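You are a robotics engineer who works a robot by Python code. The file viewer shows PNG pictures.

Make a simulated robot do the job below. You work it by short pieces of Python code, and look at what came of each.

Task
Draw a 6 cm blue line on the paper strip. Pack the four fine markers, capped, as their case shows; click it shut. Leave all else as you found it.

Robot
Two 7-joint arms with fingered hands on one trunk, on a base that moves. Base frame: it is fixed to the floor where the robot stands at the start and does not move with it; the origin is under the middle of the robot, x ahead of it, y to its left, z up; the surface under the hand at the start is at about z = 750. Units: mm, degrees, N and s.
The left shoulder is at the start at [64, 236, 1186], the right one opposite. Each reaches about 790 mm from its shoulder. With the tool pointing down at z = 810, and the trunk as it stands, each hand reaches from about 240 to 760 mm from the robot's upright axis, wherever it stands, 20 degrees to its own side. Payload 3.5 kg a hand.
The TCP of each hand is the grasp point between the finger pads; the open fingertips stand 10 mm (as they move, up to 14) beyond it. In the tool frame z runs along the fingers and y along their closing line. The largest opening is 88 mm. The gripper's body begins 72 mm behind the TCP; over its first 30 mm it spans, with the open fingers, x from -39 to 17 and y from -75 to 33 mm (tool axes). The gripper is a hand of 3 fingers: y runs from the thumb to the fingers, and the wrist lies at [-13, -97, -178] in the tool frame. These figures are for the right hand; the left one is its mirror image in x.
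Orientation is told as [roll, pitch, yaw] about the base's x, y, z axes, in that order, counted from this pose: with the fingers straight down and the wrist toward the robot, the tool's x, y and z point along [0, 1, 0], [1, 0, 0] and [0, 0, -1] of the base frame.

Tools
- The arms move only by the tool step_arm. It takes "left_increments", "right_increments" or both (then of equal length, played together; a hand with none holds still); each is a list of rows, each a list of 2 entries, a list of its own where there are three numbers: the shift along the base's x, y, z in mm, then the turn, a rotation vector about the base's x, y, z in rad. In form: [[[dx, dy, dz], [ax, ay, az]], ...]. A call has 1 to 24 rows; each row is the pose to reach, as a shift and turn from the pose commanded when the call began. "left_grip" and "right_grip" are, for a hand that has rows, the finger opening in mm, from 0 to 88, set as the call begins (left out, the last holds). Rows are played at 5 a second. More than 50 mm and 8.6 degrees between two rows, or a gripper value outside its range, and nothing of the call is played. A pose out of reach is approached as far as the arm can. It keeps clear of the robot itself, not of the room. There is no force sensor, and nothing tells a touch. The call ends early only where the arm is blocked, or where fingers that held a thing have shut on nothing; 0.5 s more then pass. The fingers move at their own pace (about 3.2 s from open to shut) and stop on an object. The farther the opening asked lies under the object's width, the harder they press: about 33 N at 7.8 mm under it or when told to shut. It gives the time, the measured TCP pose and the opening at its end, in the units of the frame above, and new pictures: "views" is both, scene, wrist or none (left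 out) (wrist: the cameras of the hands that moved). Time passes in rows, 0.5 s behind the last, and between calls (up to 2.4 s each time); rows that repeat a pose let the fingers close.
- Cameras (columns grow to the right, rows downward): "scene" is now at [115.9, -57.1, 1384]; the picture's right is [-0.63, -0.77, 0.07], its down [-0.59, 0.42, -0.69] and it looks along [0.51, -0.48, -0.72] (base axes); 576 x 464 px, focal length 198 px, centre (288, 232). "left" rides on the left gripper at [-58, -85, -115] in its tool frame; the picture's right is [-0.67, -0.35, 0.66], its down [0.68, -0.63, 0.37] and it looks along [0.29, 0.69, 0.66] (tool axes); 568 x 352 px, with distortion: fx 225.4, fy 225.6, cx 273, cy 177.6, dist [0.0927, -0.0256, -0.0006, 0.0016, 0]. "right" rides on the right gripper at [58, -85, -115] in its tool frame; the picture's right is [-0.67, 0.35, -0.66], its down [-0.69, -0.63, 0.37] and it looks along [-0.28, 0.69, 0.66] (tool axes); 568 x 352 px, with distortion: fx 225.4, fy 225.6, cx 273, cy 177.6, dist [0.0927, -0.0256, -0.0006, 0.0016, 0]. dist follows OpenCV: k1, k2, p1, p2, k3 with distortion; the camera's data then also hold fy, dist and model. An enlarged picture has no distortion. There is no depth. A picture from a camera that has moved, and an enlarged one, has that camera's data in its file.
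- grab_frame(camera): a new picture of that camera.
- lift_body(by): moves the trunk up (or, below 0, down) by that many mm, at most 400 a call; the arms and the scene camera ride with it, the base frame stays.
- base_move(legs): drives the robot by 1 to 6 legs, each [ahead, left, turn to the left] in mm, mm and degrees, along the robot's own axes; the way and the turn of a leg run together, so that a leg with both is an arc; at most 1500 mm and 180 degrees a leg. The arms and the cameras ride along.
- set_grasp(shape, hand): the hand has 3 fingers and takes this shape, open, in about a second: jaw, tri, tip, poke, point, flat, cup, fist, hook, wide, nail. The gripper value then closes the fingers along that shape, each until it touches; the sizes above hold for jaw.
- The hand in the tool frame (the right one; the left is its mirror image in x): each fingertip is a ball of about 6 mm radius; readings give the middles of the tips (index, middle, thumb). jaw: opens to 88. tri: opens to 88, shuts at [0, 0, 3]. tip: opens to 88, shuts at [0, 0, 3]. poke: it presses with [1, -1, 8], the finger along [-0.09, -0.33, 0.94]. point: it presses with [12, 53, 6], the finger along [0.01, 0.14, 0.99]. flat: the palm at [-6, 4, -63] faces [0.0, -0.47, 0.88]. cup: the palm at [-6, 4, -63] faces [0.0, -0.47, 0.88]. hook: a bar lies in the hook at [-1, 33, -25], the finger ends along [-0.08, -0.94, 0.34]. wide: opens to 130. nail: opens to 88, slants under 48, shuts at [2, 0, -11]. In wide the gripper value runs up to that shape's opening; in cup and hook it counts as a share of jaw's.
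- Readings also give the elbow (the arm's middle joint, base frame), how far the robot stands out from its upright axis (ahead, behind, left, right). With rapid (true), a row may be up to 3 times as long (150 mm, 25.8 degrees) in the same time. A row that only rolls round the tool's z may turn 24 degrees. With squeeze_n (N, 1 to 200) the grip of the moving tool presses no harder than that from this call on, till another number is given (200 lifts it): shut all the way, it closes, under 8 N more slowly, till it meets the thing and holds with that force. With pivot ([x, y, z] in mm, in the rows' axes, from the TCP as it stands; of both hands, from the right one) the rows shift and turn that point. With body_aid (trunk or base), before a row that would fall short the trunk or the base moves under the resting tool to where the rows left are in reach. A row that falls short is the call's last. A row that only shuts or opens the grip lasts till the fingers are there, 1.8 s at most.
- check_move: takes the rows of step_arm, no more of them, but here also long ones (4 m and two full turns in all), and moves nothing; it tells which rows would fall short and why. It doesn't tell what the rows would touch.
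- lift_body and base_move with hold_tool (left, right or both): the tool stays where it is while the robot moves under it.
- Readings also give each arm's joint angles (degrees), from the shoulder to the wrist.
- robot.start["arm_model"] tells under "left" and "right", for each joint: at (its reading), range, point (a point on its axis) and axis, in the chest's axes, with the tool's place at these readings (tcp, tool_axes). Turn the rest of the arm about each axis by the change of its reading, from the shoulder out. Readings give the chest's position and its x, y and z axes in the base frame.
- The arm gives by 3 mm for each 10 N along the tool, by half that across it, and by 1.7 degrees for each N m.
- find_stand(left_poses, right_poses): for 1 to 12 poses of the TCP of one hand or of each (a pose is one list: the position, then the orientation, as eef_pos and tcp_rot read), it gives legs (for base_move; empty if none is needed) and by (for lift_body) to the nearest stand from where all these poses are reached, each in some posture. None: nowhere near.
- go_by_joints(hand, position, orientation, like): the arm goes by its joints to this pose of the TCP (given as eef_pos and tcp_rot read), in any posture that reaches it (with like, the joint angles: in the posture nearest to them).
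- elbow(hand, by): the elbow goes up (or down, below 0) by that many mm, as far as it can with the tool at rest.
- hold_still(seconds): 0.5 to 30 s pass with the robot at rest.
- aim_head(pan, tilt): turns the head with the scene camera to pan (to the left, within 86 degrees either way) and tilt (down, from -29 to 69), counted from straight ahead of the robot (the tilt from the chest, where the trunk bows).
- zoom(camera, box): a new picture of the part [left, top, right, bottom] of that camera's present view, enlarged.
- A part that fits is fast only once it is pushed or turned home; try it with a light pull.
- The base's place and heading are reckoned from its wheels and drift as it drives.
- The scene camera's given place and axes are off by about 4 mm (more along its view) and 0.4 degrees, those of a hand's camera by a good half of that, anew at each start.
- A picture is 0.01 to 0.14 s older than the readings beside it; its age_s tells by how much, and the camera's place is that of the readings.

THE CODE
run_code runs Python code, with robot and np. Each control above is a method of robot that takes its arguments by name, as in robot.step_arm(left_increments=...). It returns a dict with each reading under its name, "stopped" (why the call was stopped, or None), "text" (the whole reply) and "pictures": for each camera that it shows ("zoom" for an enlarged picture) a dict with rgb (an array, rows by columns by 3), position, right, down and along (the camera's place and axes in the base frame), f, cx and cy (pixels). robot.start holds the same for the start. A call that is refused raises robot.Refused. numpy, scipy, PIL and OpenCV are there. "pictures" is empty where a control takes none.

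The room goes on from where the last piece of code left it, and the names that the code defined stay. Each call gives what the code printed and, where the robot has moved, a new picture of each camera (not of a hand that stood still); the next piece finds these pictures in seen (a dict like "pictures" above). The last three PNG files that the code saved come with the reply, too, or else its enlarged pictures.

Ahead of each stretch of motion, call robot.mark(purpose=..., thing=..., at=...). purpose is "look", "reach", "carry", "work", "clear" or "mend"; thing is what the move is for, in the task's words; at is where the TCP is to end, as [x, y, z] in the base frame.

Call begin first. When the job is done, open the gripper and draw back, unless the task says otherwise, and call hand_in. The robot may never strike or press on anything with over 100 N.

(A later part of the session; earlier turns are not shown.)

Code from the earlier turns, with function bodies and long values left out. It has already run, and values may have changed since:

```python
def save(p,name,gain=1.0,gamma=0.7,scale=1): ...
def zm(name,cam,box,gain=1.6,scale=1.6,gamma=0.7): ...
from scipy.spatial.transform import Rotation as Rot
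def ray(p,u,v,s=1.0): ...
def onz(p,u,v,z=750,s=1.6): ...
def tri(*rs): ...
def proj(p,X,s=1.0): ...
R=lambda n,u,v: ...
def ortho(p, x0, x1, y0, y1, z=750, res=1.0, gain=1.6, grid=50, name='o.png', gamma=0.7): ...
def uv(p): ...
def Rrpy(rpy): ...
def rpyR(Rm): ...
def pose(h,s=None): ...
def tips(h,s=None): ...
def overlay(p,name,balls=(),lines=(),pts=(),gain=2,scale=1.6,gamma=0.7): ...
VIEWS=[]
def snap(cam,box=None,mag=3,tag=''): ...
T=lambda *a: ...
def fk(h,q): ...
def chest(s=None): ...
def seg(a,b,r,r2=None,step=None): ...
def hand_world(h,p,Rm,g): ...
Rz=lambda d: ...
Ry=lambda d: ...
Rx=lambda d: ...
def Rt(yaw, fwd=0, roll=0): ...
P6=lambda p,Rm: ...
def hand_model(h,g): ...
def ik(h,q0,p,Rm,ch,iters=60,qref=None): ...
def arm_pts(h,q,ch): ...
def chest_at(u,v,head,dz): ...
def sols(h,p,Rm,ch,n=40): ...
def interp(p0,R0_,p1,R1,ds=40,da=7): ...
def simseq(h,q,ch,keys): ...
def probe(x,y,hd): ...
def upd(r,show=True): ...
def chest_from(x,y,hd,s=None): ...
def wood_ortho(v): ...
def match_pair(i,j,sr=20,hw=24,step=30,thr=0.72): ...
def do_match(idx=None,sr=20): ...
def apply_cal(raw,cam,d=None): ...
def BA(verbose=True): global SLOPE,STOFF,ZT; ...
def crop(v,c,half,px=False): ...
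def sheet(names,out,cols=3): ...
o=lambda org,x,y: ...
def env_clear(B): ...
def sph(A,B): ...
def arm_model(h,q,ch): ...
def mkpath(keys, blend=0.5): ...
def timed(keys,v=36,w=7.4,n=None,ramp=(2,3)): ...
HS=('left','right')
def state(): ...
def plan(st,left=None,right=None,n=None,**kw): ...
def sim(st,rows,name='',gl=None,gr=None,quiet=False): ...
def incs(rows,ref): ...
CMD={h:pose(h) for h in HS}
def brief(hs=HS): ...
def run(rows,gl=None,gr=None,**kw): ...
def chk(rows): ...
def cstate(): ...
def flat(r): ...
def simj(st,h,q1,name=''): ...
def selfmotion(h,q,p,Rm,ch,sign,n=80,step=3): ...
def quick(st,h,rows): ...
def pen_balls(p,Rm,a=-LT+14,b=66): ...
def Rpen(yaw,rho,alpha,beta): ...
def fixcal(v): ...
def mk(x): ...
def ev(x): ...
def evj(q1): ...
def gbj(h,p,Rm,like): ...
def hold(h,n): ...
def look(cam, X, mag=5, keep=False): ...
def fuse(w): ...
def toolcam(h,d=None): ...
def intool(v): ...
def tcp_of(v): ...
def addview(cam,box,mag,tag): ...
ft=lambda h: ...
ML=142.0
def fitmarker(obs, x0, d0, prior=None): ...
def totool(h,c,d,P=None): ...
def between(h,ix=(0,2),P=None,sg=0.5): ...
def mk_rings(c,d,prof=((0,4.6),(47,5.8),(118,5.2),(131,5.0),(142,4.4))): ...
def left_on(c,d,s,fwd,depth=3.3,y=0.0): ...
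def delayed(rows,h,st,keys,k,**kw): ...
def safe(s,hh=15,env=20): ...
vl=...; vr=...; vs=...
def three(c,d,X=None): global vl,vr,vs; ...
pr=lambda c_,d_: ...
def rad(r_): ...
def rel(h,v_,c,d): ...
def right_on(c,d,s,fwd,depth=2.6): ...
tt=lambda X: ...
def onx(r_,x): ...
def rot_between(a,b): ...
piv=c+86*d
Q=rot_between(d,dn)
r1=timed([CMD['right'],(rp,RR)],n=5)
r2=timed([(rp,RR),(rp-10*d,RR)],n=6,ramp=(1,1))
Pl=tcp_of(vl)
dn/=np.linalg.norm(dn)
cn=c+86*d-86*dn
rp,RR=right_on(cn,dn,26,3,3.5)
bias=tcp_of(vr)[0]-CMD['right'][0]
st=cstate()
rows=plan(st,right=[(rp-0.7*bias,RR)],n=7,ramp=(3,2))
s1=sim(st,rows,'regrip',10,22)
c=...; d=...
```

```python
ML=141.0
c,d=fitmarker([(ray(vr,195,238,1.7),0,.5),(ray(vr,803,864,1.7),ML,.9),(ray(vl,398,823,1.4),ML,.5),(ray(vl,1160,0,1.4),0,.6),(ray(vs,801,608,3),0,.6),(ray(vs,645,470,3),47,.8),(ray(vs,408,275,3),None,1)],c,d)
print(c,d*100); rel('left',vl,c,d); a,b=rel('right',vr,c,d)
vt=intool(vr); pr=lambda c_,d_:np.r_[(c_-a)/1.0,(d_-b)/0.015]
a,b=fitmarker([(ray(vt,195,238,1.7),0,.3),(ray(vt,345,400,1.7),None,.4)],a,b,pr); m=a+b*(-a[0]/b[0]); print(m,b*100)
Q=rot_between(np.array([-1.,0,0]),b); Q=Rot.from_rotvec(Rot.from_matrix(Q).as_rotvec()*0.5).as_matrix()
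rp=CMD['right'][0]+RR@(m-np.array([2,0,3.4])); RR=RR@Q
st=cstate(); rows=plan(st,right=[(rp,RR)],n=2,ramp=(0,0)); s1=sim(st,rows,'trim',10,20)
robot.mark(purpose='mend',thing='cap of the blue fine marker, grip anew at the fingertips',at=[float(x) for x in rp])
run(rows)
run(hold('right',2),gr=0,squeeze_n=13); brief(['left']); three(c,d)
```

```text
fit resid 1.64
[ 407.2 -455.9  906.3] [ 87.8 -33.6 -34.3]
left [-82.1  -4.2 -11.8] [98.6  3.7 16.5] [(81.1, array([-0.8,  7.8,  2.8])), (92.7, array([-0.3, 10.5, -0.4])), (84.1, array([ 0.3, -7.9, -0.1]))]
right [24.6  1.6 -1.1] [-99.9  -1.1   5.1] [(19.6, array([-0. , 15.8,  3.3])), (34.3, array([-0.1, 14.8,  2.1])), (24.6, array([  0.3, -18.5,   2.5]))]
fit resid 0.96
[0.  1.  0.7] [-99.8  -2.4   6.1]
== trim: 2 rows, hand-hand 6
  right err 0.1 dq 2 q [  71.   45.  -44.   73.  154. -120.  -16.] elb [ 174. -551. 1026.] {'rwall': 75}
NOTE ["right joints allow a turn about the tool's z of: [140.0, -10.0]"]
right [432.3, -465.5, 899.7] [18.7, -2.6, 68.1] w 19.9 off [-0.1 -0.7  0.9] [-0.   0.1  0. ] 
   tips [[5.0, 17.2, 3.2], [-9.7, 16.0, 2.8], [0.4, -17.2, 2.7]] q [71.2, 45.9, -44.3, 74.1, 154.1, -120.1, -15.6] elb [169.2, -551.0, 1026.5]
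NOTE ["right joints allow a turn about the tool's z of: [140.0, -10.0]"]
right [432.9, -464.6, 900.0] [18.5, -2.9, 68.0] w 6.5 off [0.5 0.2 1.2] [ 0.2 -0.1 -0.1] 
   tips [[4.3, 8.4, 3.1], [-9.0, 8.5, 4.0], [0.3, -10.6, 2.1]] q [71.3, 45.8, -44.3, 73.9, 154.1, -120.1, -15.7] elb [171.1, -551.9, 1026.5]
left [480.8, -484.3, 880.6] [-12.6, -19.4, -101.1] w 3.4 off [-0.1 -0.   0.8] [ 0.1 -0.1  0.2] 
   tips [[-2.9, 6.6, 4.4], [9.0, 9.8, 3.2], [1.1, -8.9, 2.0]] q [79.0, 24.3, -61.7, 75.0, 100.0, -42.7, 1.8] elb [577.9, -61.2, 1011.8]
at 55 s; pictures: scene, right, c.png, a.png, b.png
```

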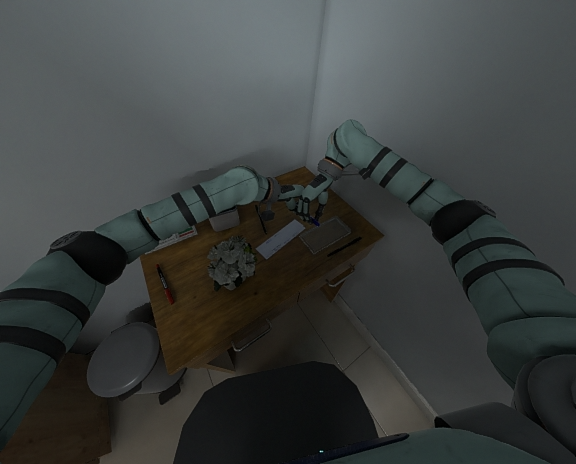

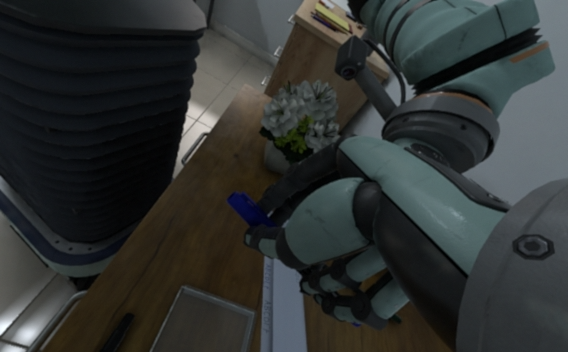

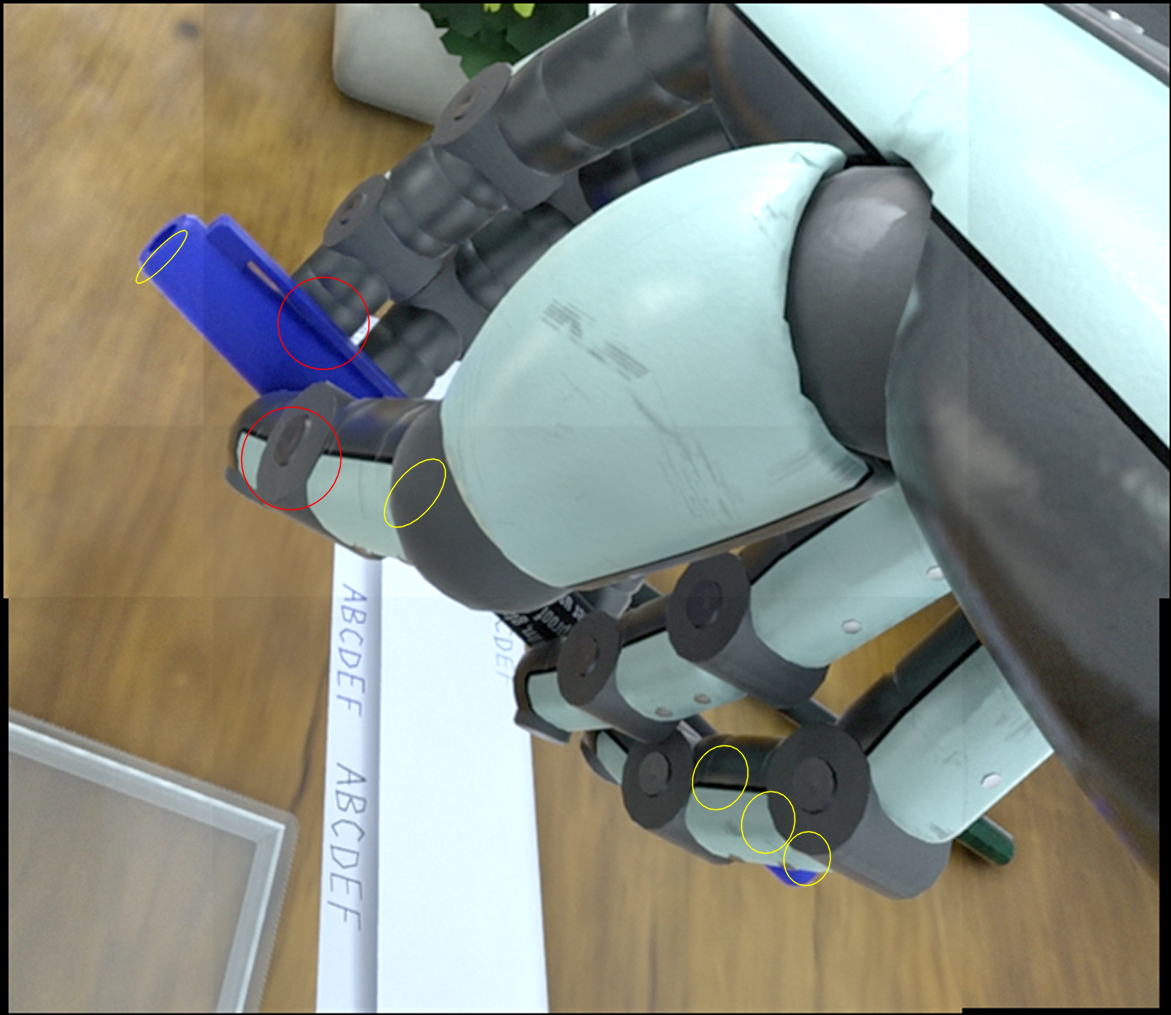

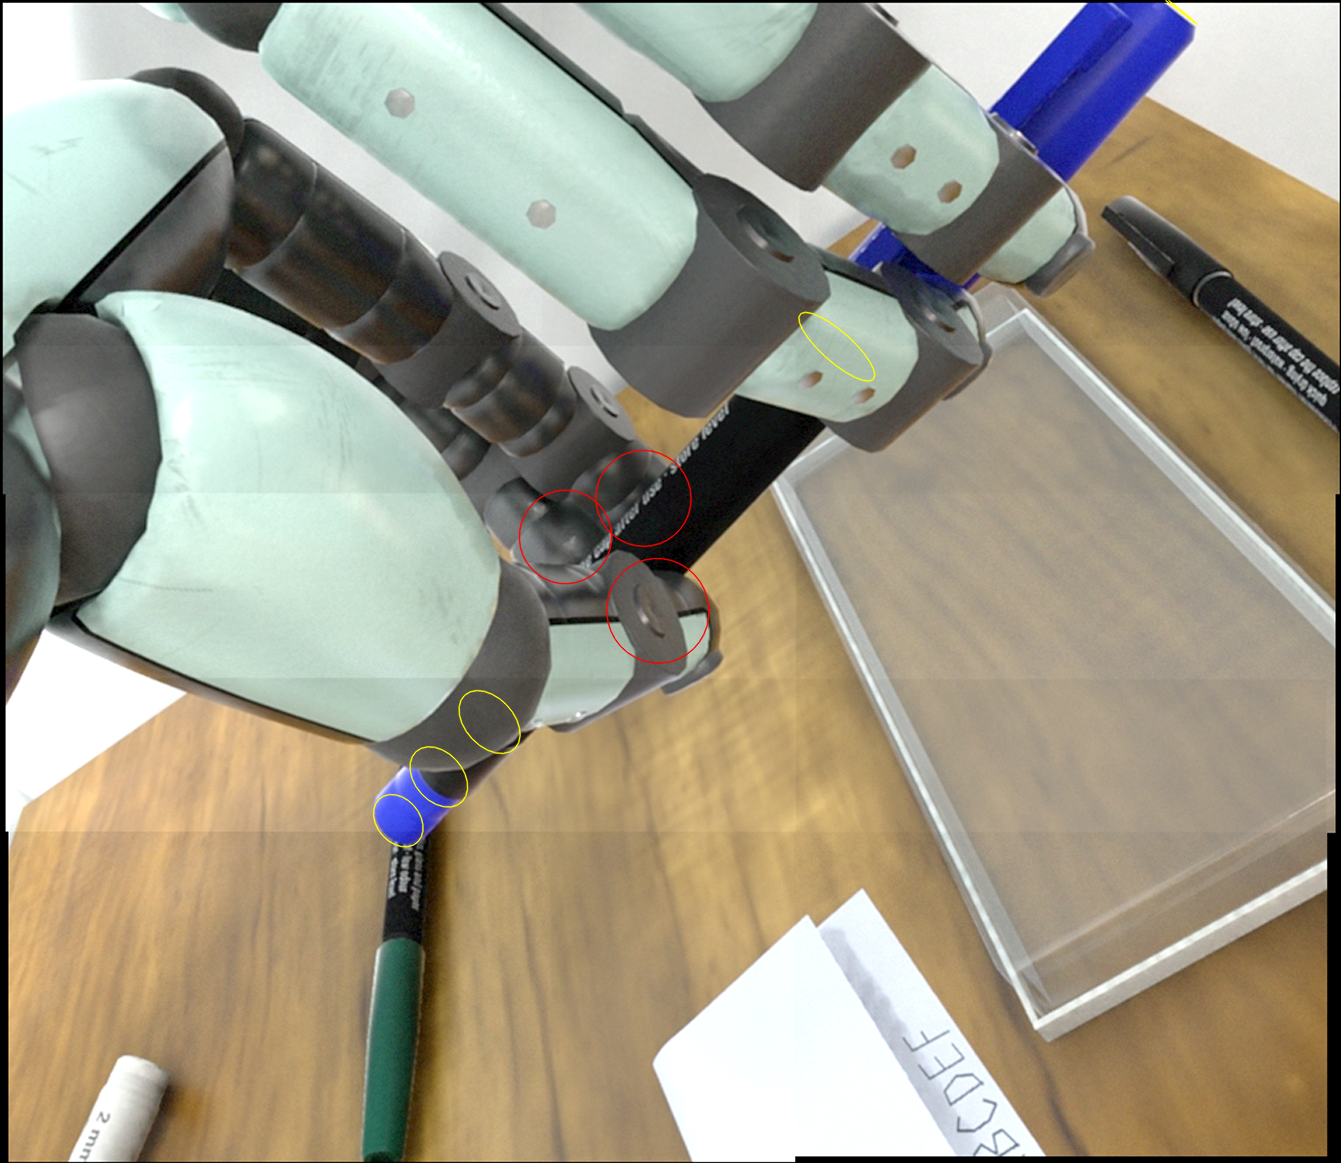

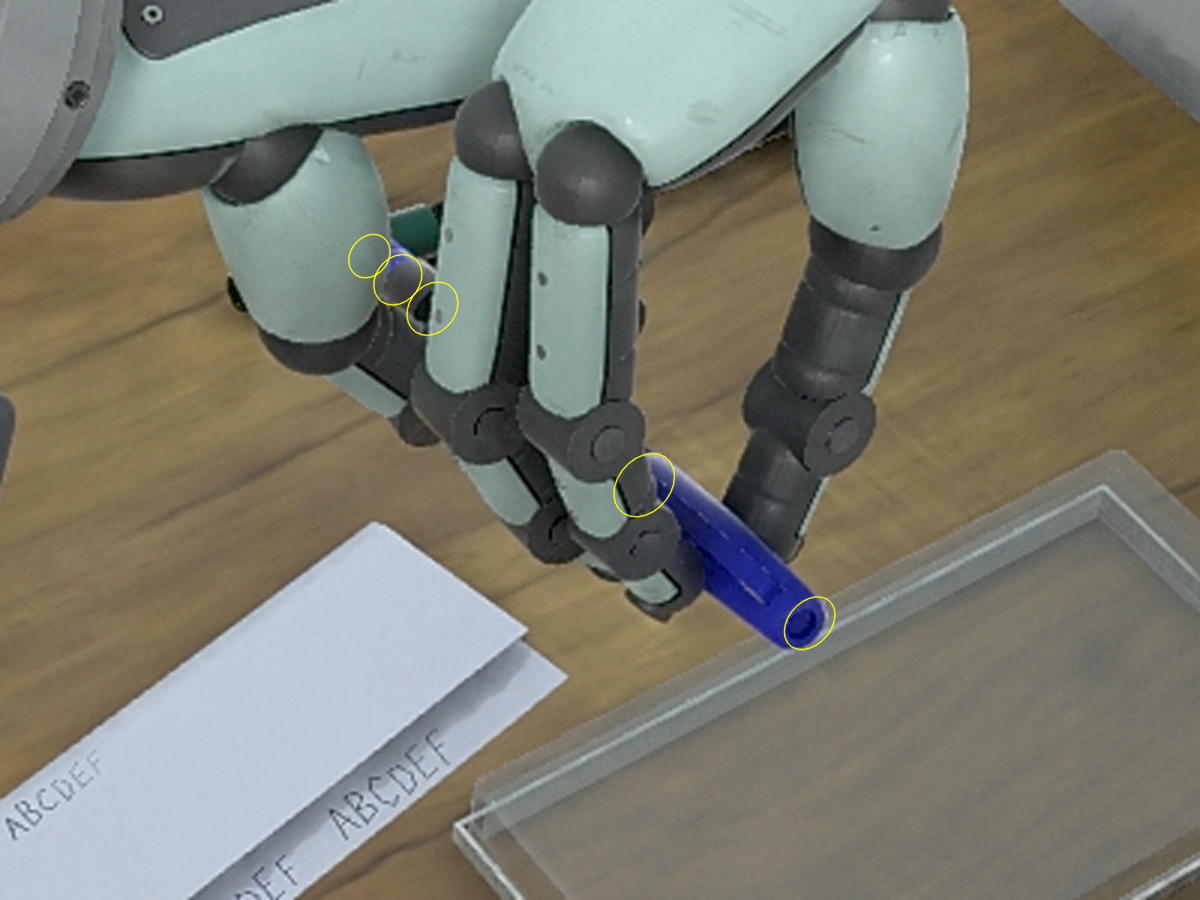

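```python
G0={h:CMD[h] for h in HS}; VG0=(vr,vl,vs); c0=c.copy(); d0=d.copy()
robot.mark(purpose='work',thing='pull the cap off the blue fine marker',at=[float(x) for x in G0['right'][0]-30*d])
def pull(a,b,n=6,**kw):
    return run(plan(cstate(),left=[(G0['left'][0]+a*d0,G0['left'][1])],right=[(G0['right'][0]-b*d0,G0['right'][1])],n=n,ramp=(1,1)),**kw)
pull(3,5,squeeze_n=14); three(c,d)
```

```text
NOTE ["left joints allow a turn about the tool's z of: [50.0, -10.0]", "right joints allow a turn about the tool's z of: [150.0, -10.0]"]
left [481.8, -484.5, 878.9] [-12.7, -19.3, -101.2] w 2.3 off [-1.8  0.8  0.1] [ 0.2 -0.   0. ] 
   tips [[-6.1, 7.0, 4.7], [10.2, 9.7, 2.3], [-1.0, -9.3, 2.6]] q [78.9, 24.1, -61.4, 74.5, 100.6, -43.0, 0.9] elb [574.7, -61.9, 1011.5]
right [429.6, -464.1, 900.7] [18.5, -2.7, 67.9] w 5.9 off [ 1.6 -1.   0.1] [ 0.  -0.1 -0.2] 
   tips [[5.8, 8.1, 2.8], [-9.9, 8.9, 2.5], [-1.2, -9.6, 2.2]] q [70.9, 46.5, -44.1, 75.2, 154.1, -119.7, -15.4] elb [166.2, -556.5, 1025.4]
at 56 s; pictures: scene, right, c.png, a.png, b.png
```

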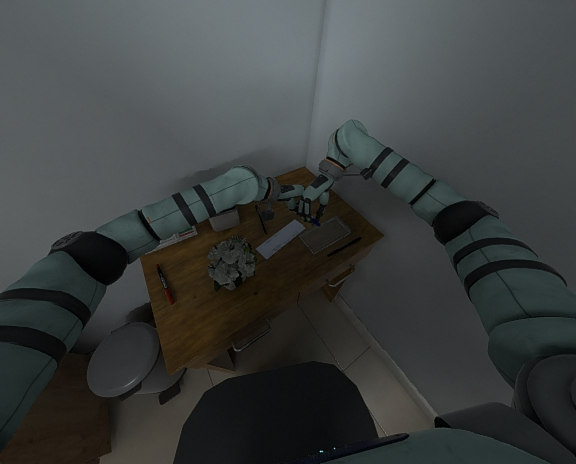

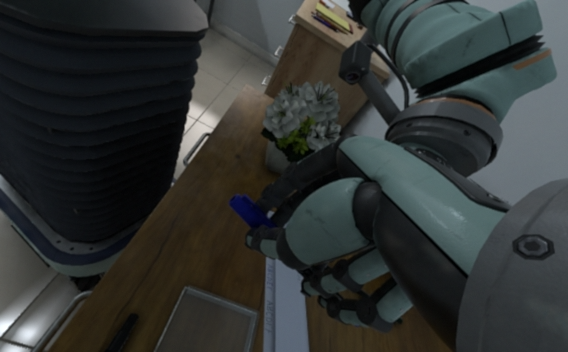

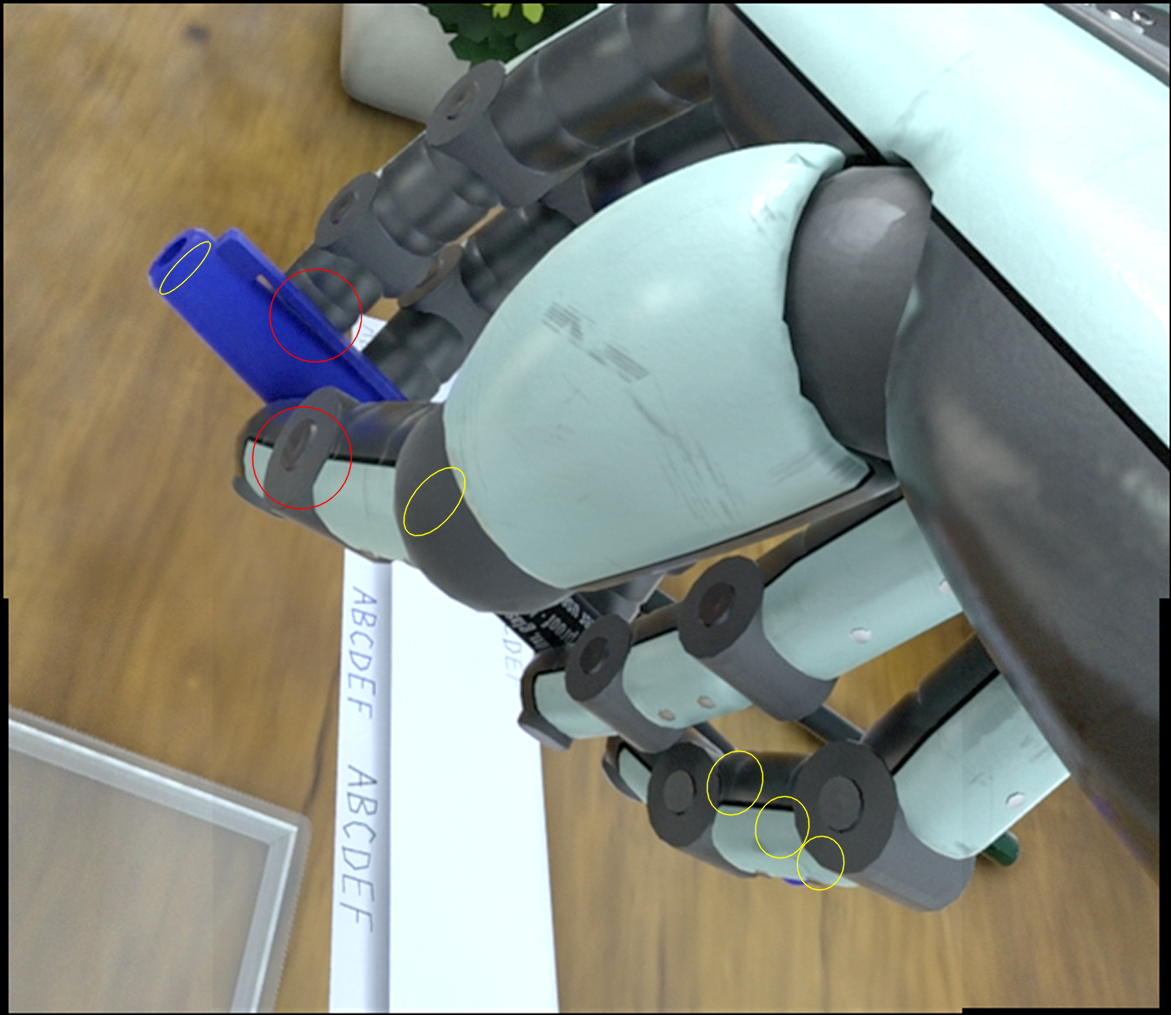

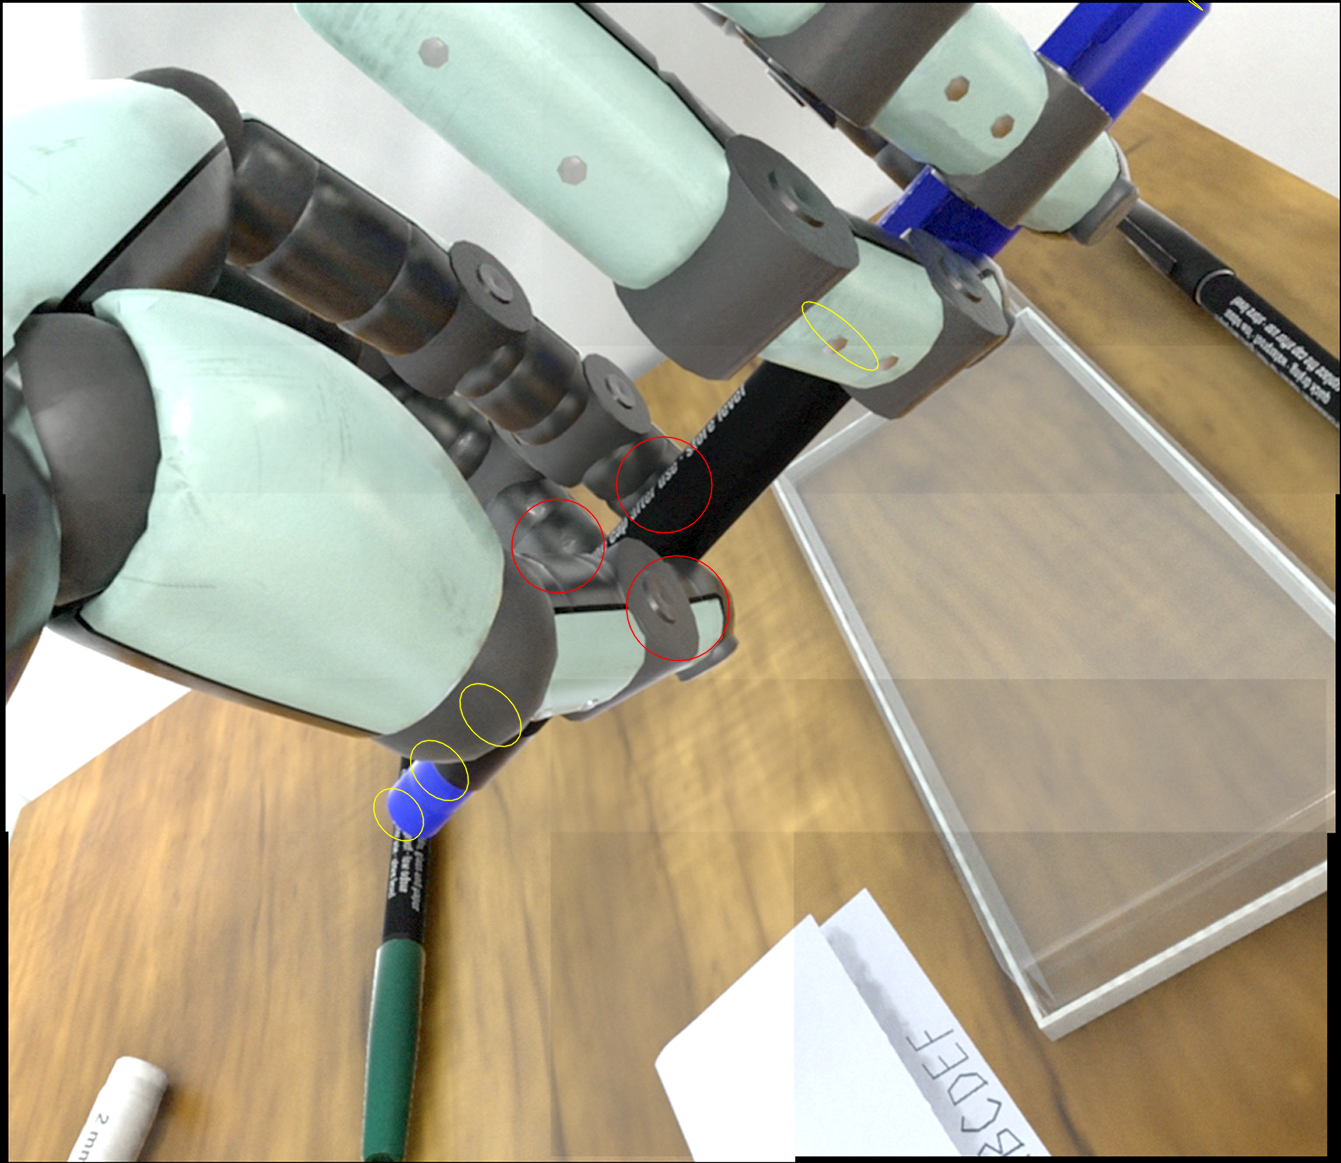

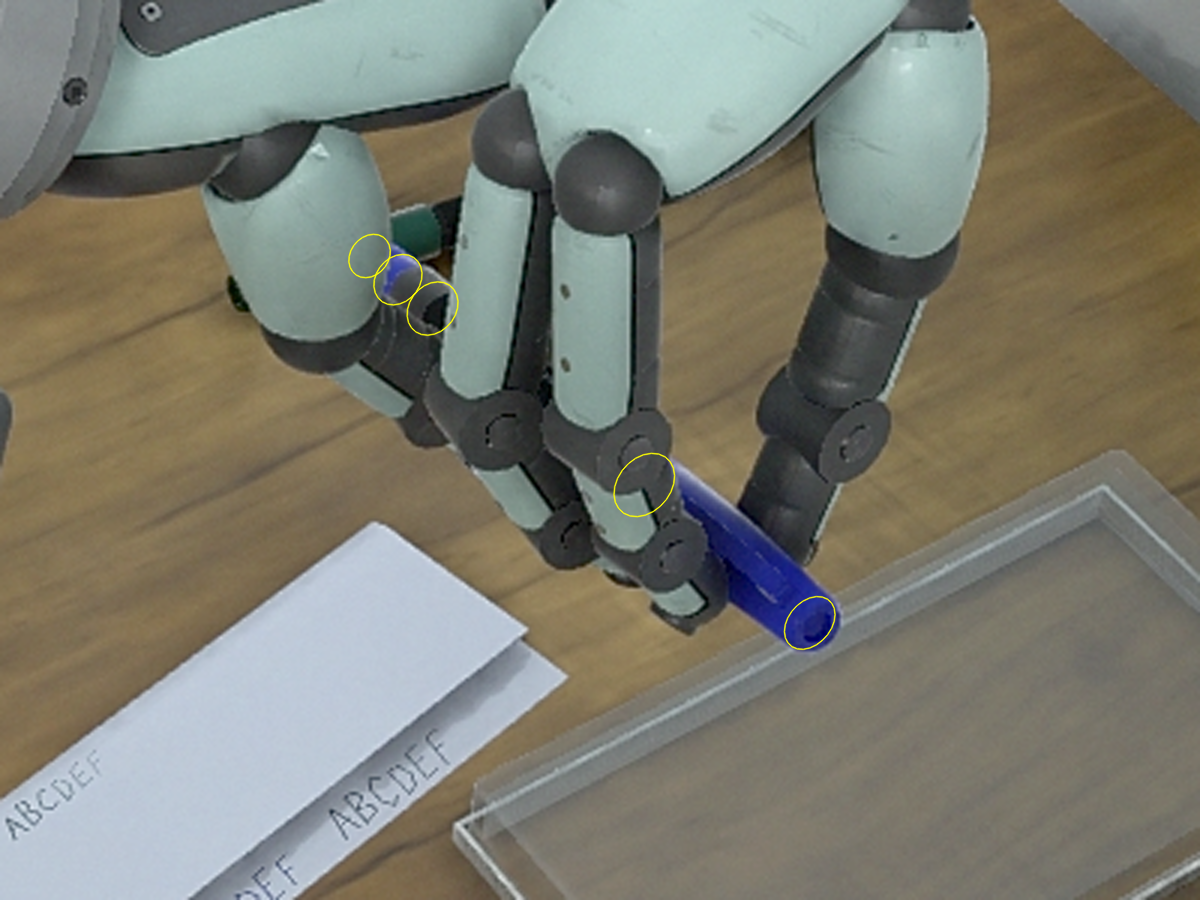

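```python
VG1=(vr,vl,vs)
pull(5,8,n=5,squeeze_n=16); three(c,d)
```

```text
NOTE ["left joints allow a turn about the tool's z of: [50.0, -10.0]", "right joints allow a turn about the tool's z of: [150.0, -10.0]"]
left [484.3, -485.4, 878.6] [-12.6, -19.1, -101.1] w 3.0 off [-1.   0.6  0.5] [ 0.4 -0.2  0.2] 
   tips [[-9.3, 6.8, 4.0], [10.2, 9.7, 2.3], [0.3, -9.0, 1.5]] q [78.8, 23.9, -61.2, 73.6, 101.0, -43.1, 0.1] elb [575.4, -58.1, 1013.2]
right [425.2, -461.3, 902.8] [18.4, -2.8, 68.2] w 6.6 off [-0.2  0.8  1.2] [ 0.1 -0.2  0.1] 
   tips [[3.4, 9.7, 2.8], [-10.3, 7.4, 2.6], [0.3, -9.9, 1.9]] q [70.4, 47.1, -43.9, 76.7, 154.3, -119.3, -15.0] elb [163.5, -555.2, 1027.2]
at 58 s; pictures: scene, right, left, c.png, a.png, b.png
```

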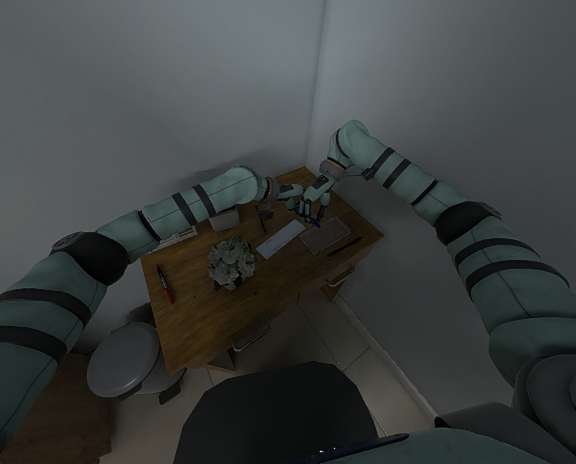

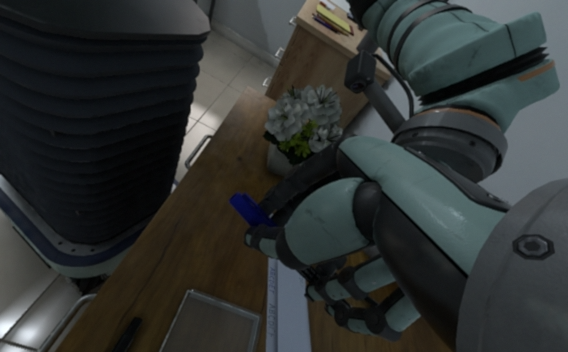

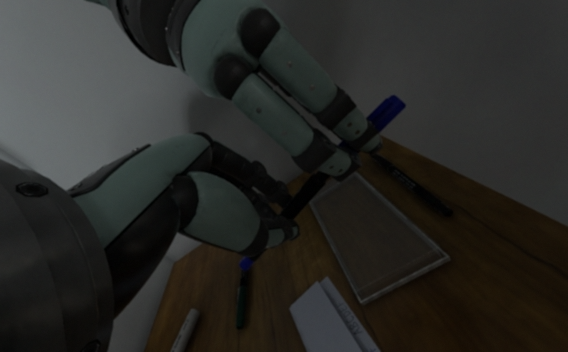

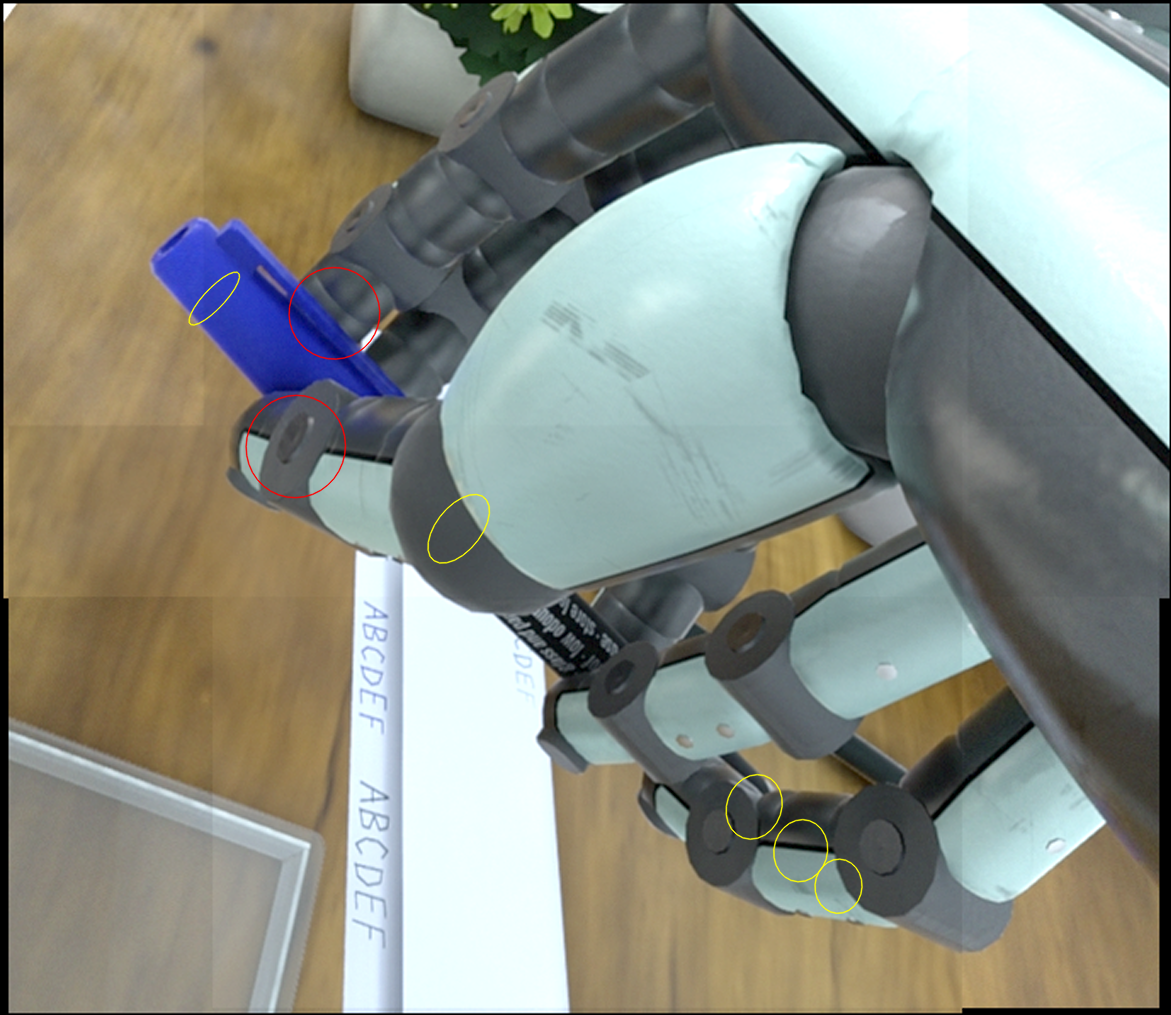

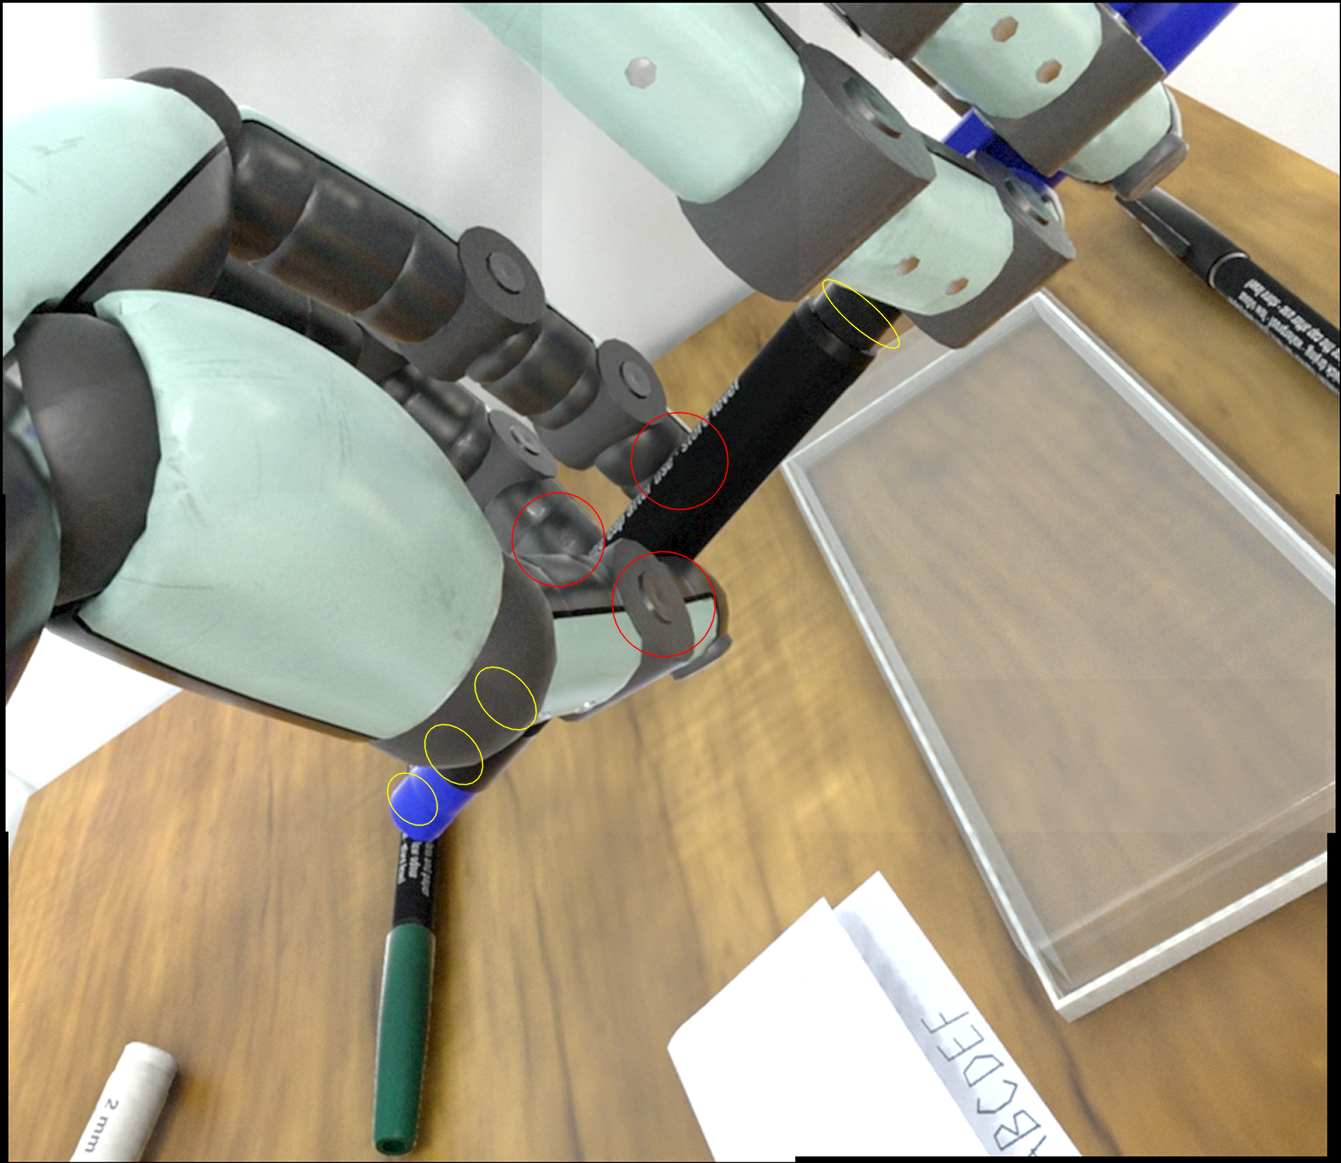

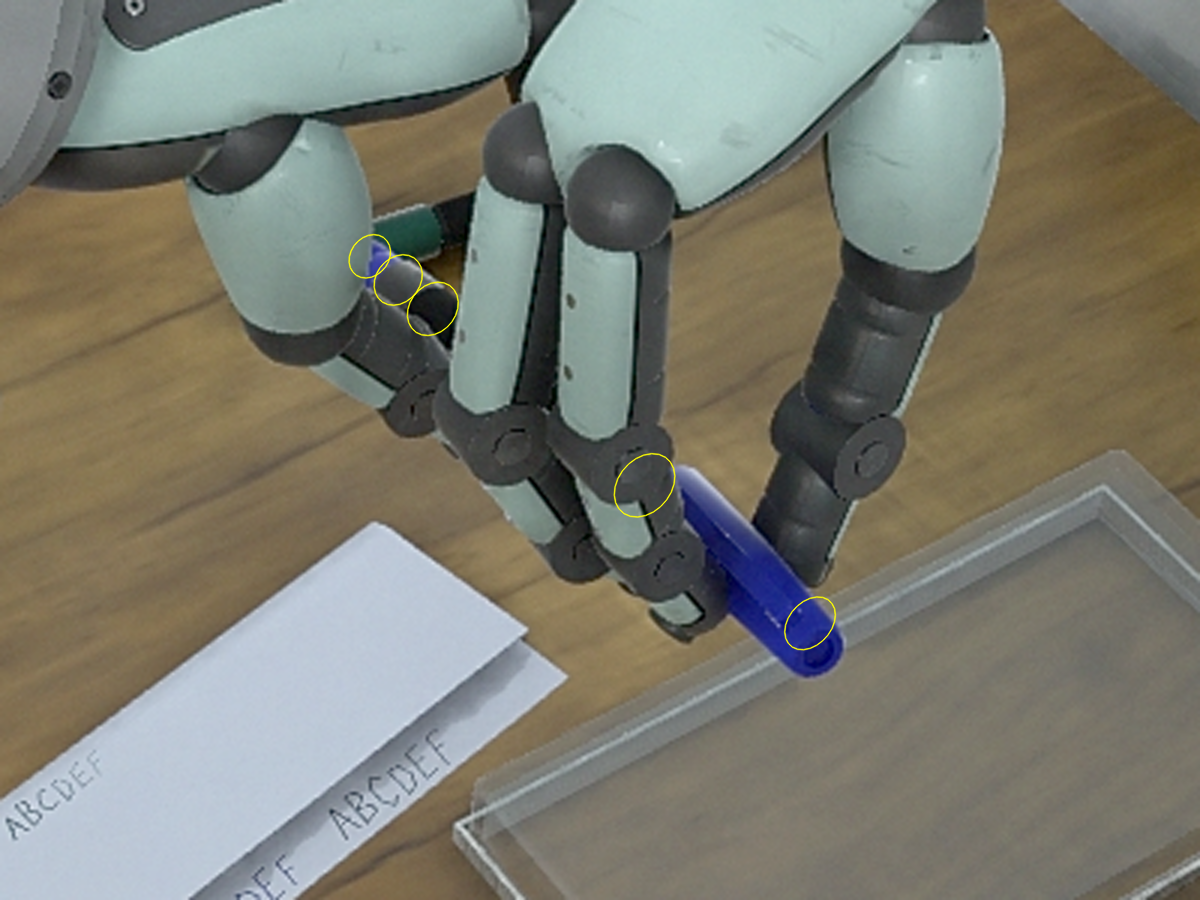

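```python
VG2=(vr,vl,vs)
pull(26,32,n=7,squeeze_n=13)
vr=addview('right',[200,150,430,352],4,'x'); VIEWS.pop(); overlay(intool(vr),'c.png',balls=ft('right'),scale=1.3,gain=2.5)
vl=addview('left',[215,45,450,290],4,'x'); VIEWS.pop(); overlay(intool(vl),'a.png',balls=ft('left'),scale=1.4,gain=4)
vs=look('scene',c+50*d,6); vs=crop(vs,c+50*d,(200,150)); overlay(vs,'b.png',scale=3)
VG3=(vr,vl,vs); G3={h:CMD[h] for h in HS}
```

```text
NOTE ["left joints allow a turn about the tool's z of: [40.0, -10.0]", "right joints allow a turn about the tool's z of: [190.0, -10.0]"]
left [502.5, -493.7, 871.4] [-12.7, -19.3, -101.1] w 2.2 off [-1.3 -0.7  0.5] [ 0.2 -0.   0.1] 
   tips [[-7.5, 6.6, 3.9], [10.2, 9.7, 2.3], [-0.3, -8.8, 3.1]] q [78.3, 21.8, -58.7, 67.3, 105.6, -45.4, -7.0] elb [567.3, -69.1, 1009.7]
right [405.9, -454.2, 909.9] [18.6, -2.8, 68.1] w 5.6 off [ 1.6 -0.1  0.1] [ 0.1 -0.   0. ] 
   tips [[3.5, 8.4, 2.5], [-8.5, 6.5, 3.0], [0.9, -9.6, 2.8]] q [68.3, 50.8, -43.0, 84.1, 154.9, -117.2, -12.8] elb [138.2, -563.9, 1029.0]
at 60 s; pictures: scene, right, left, c.png, a.png, b.png
```

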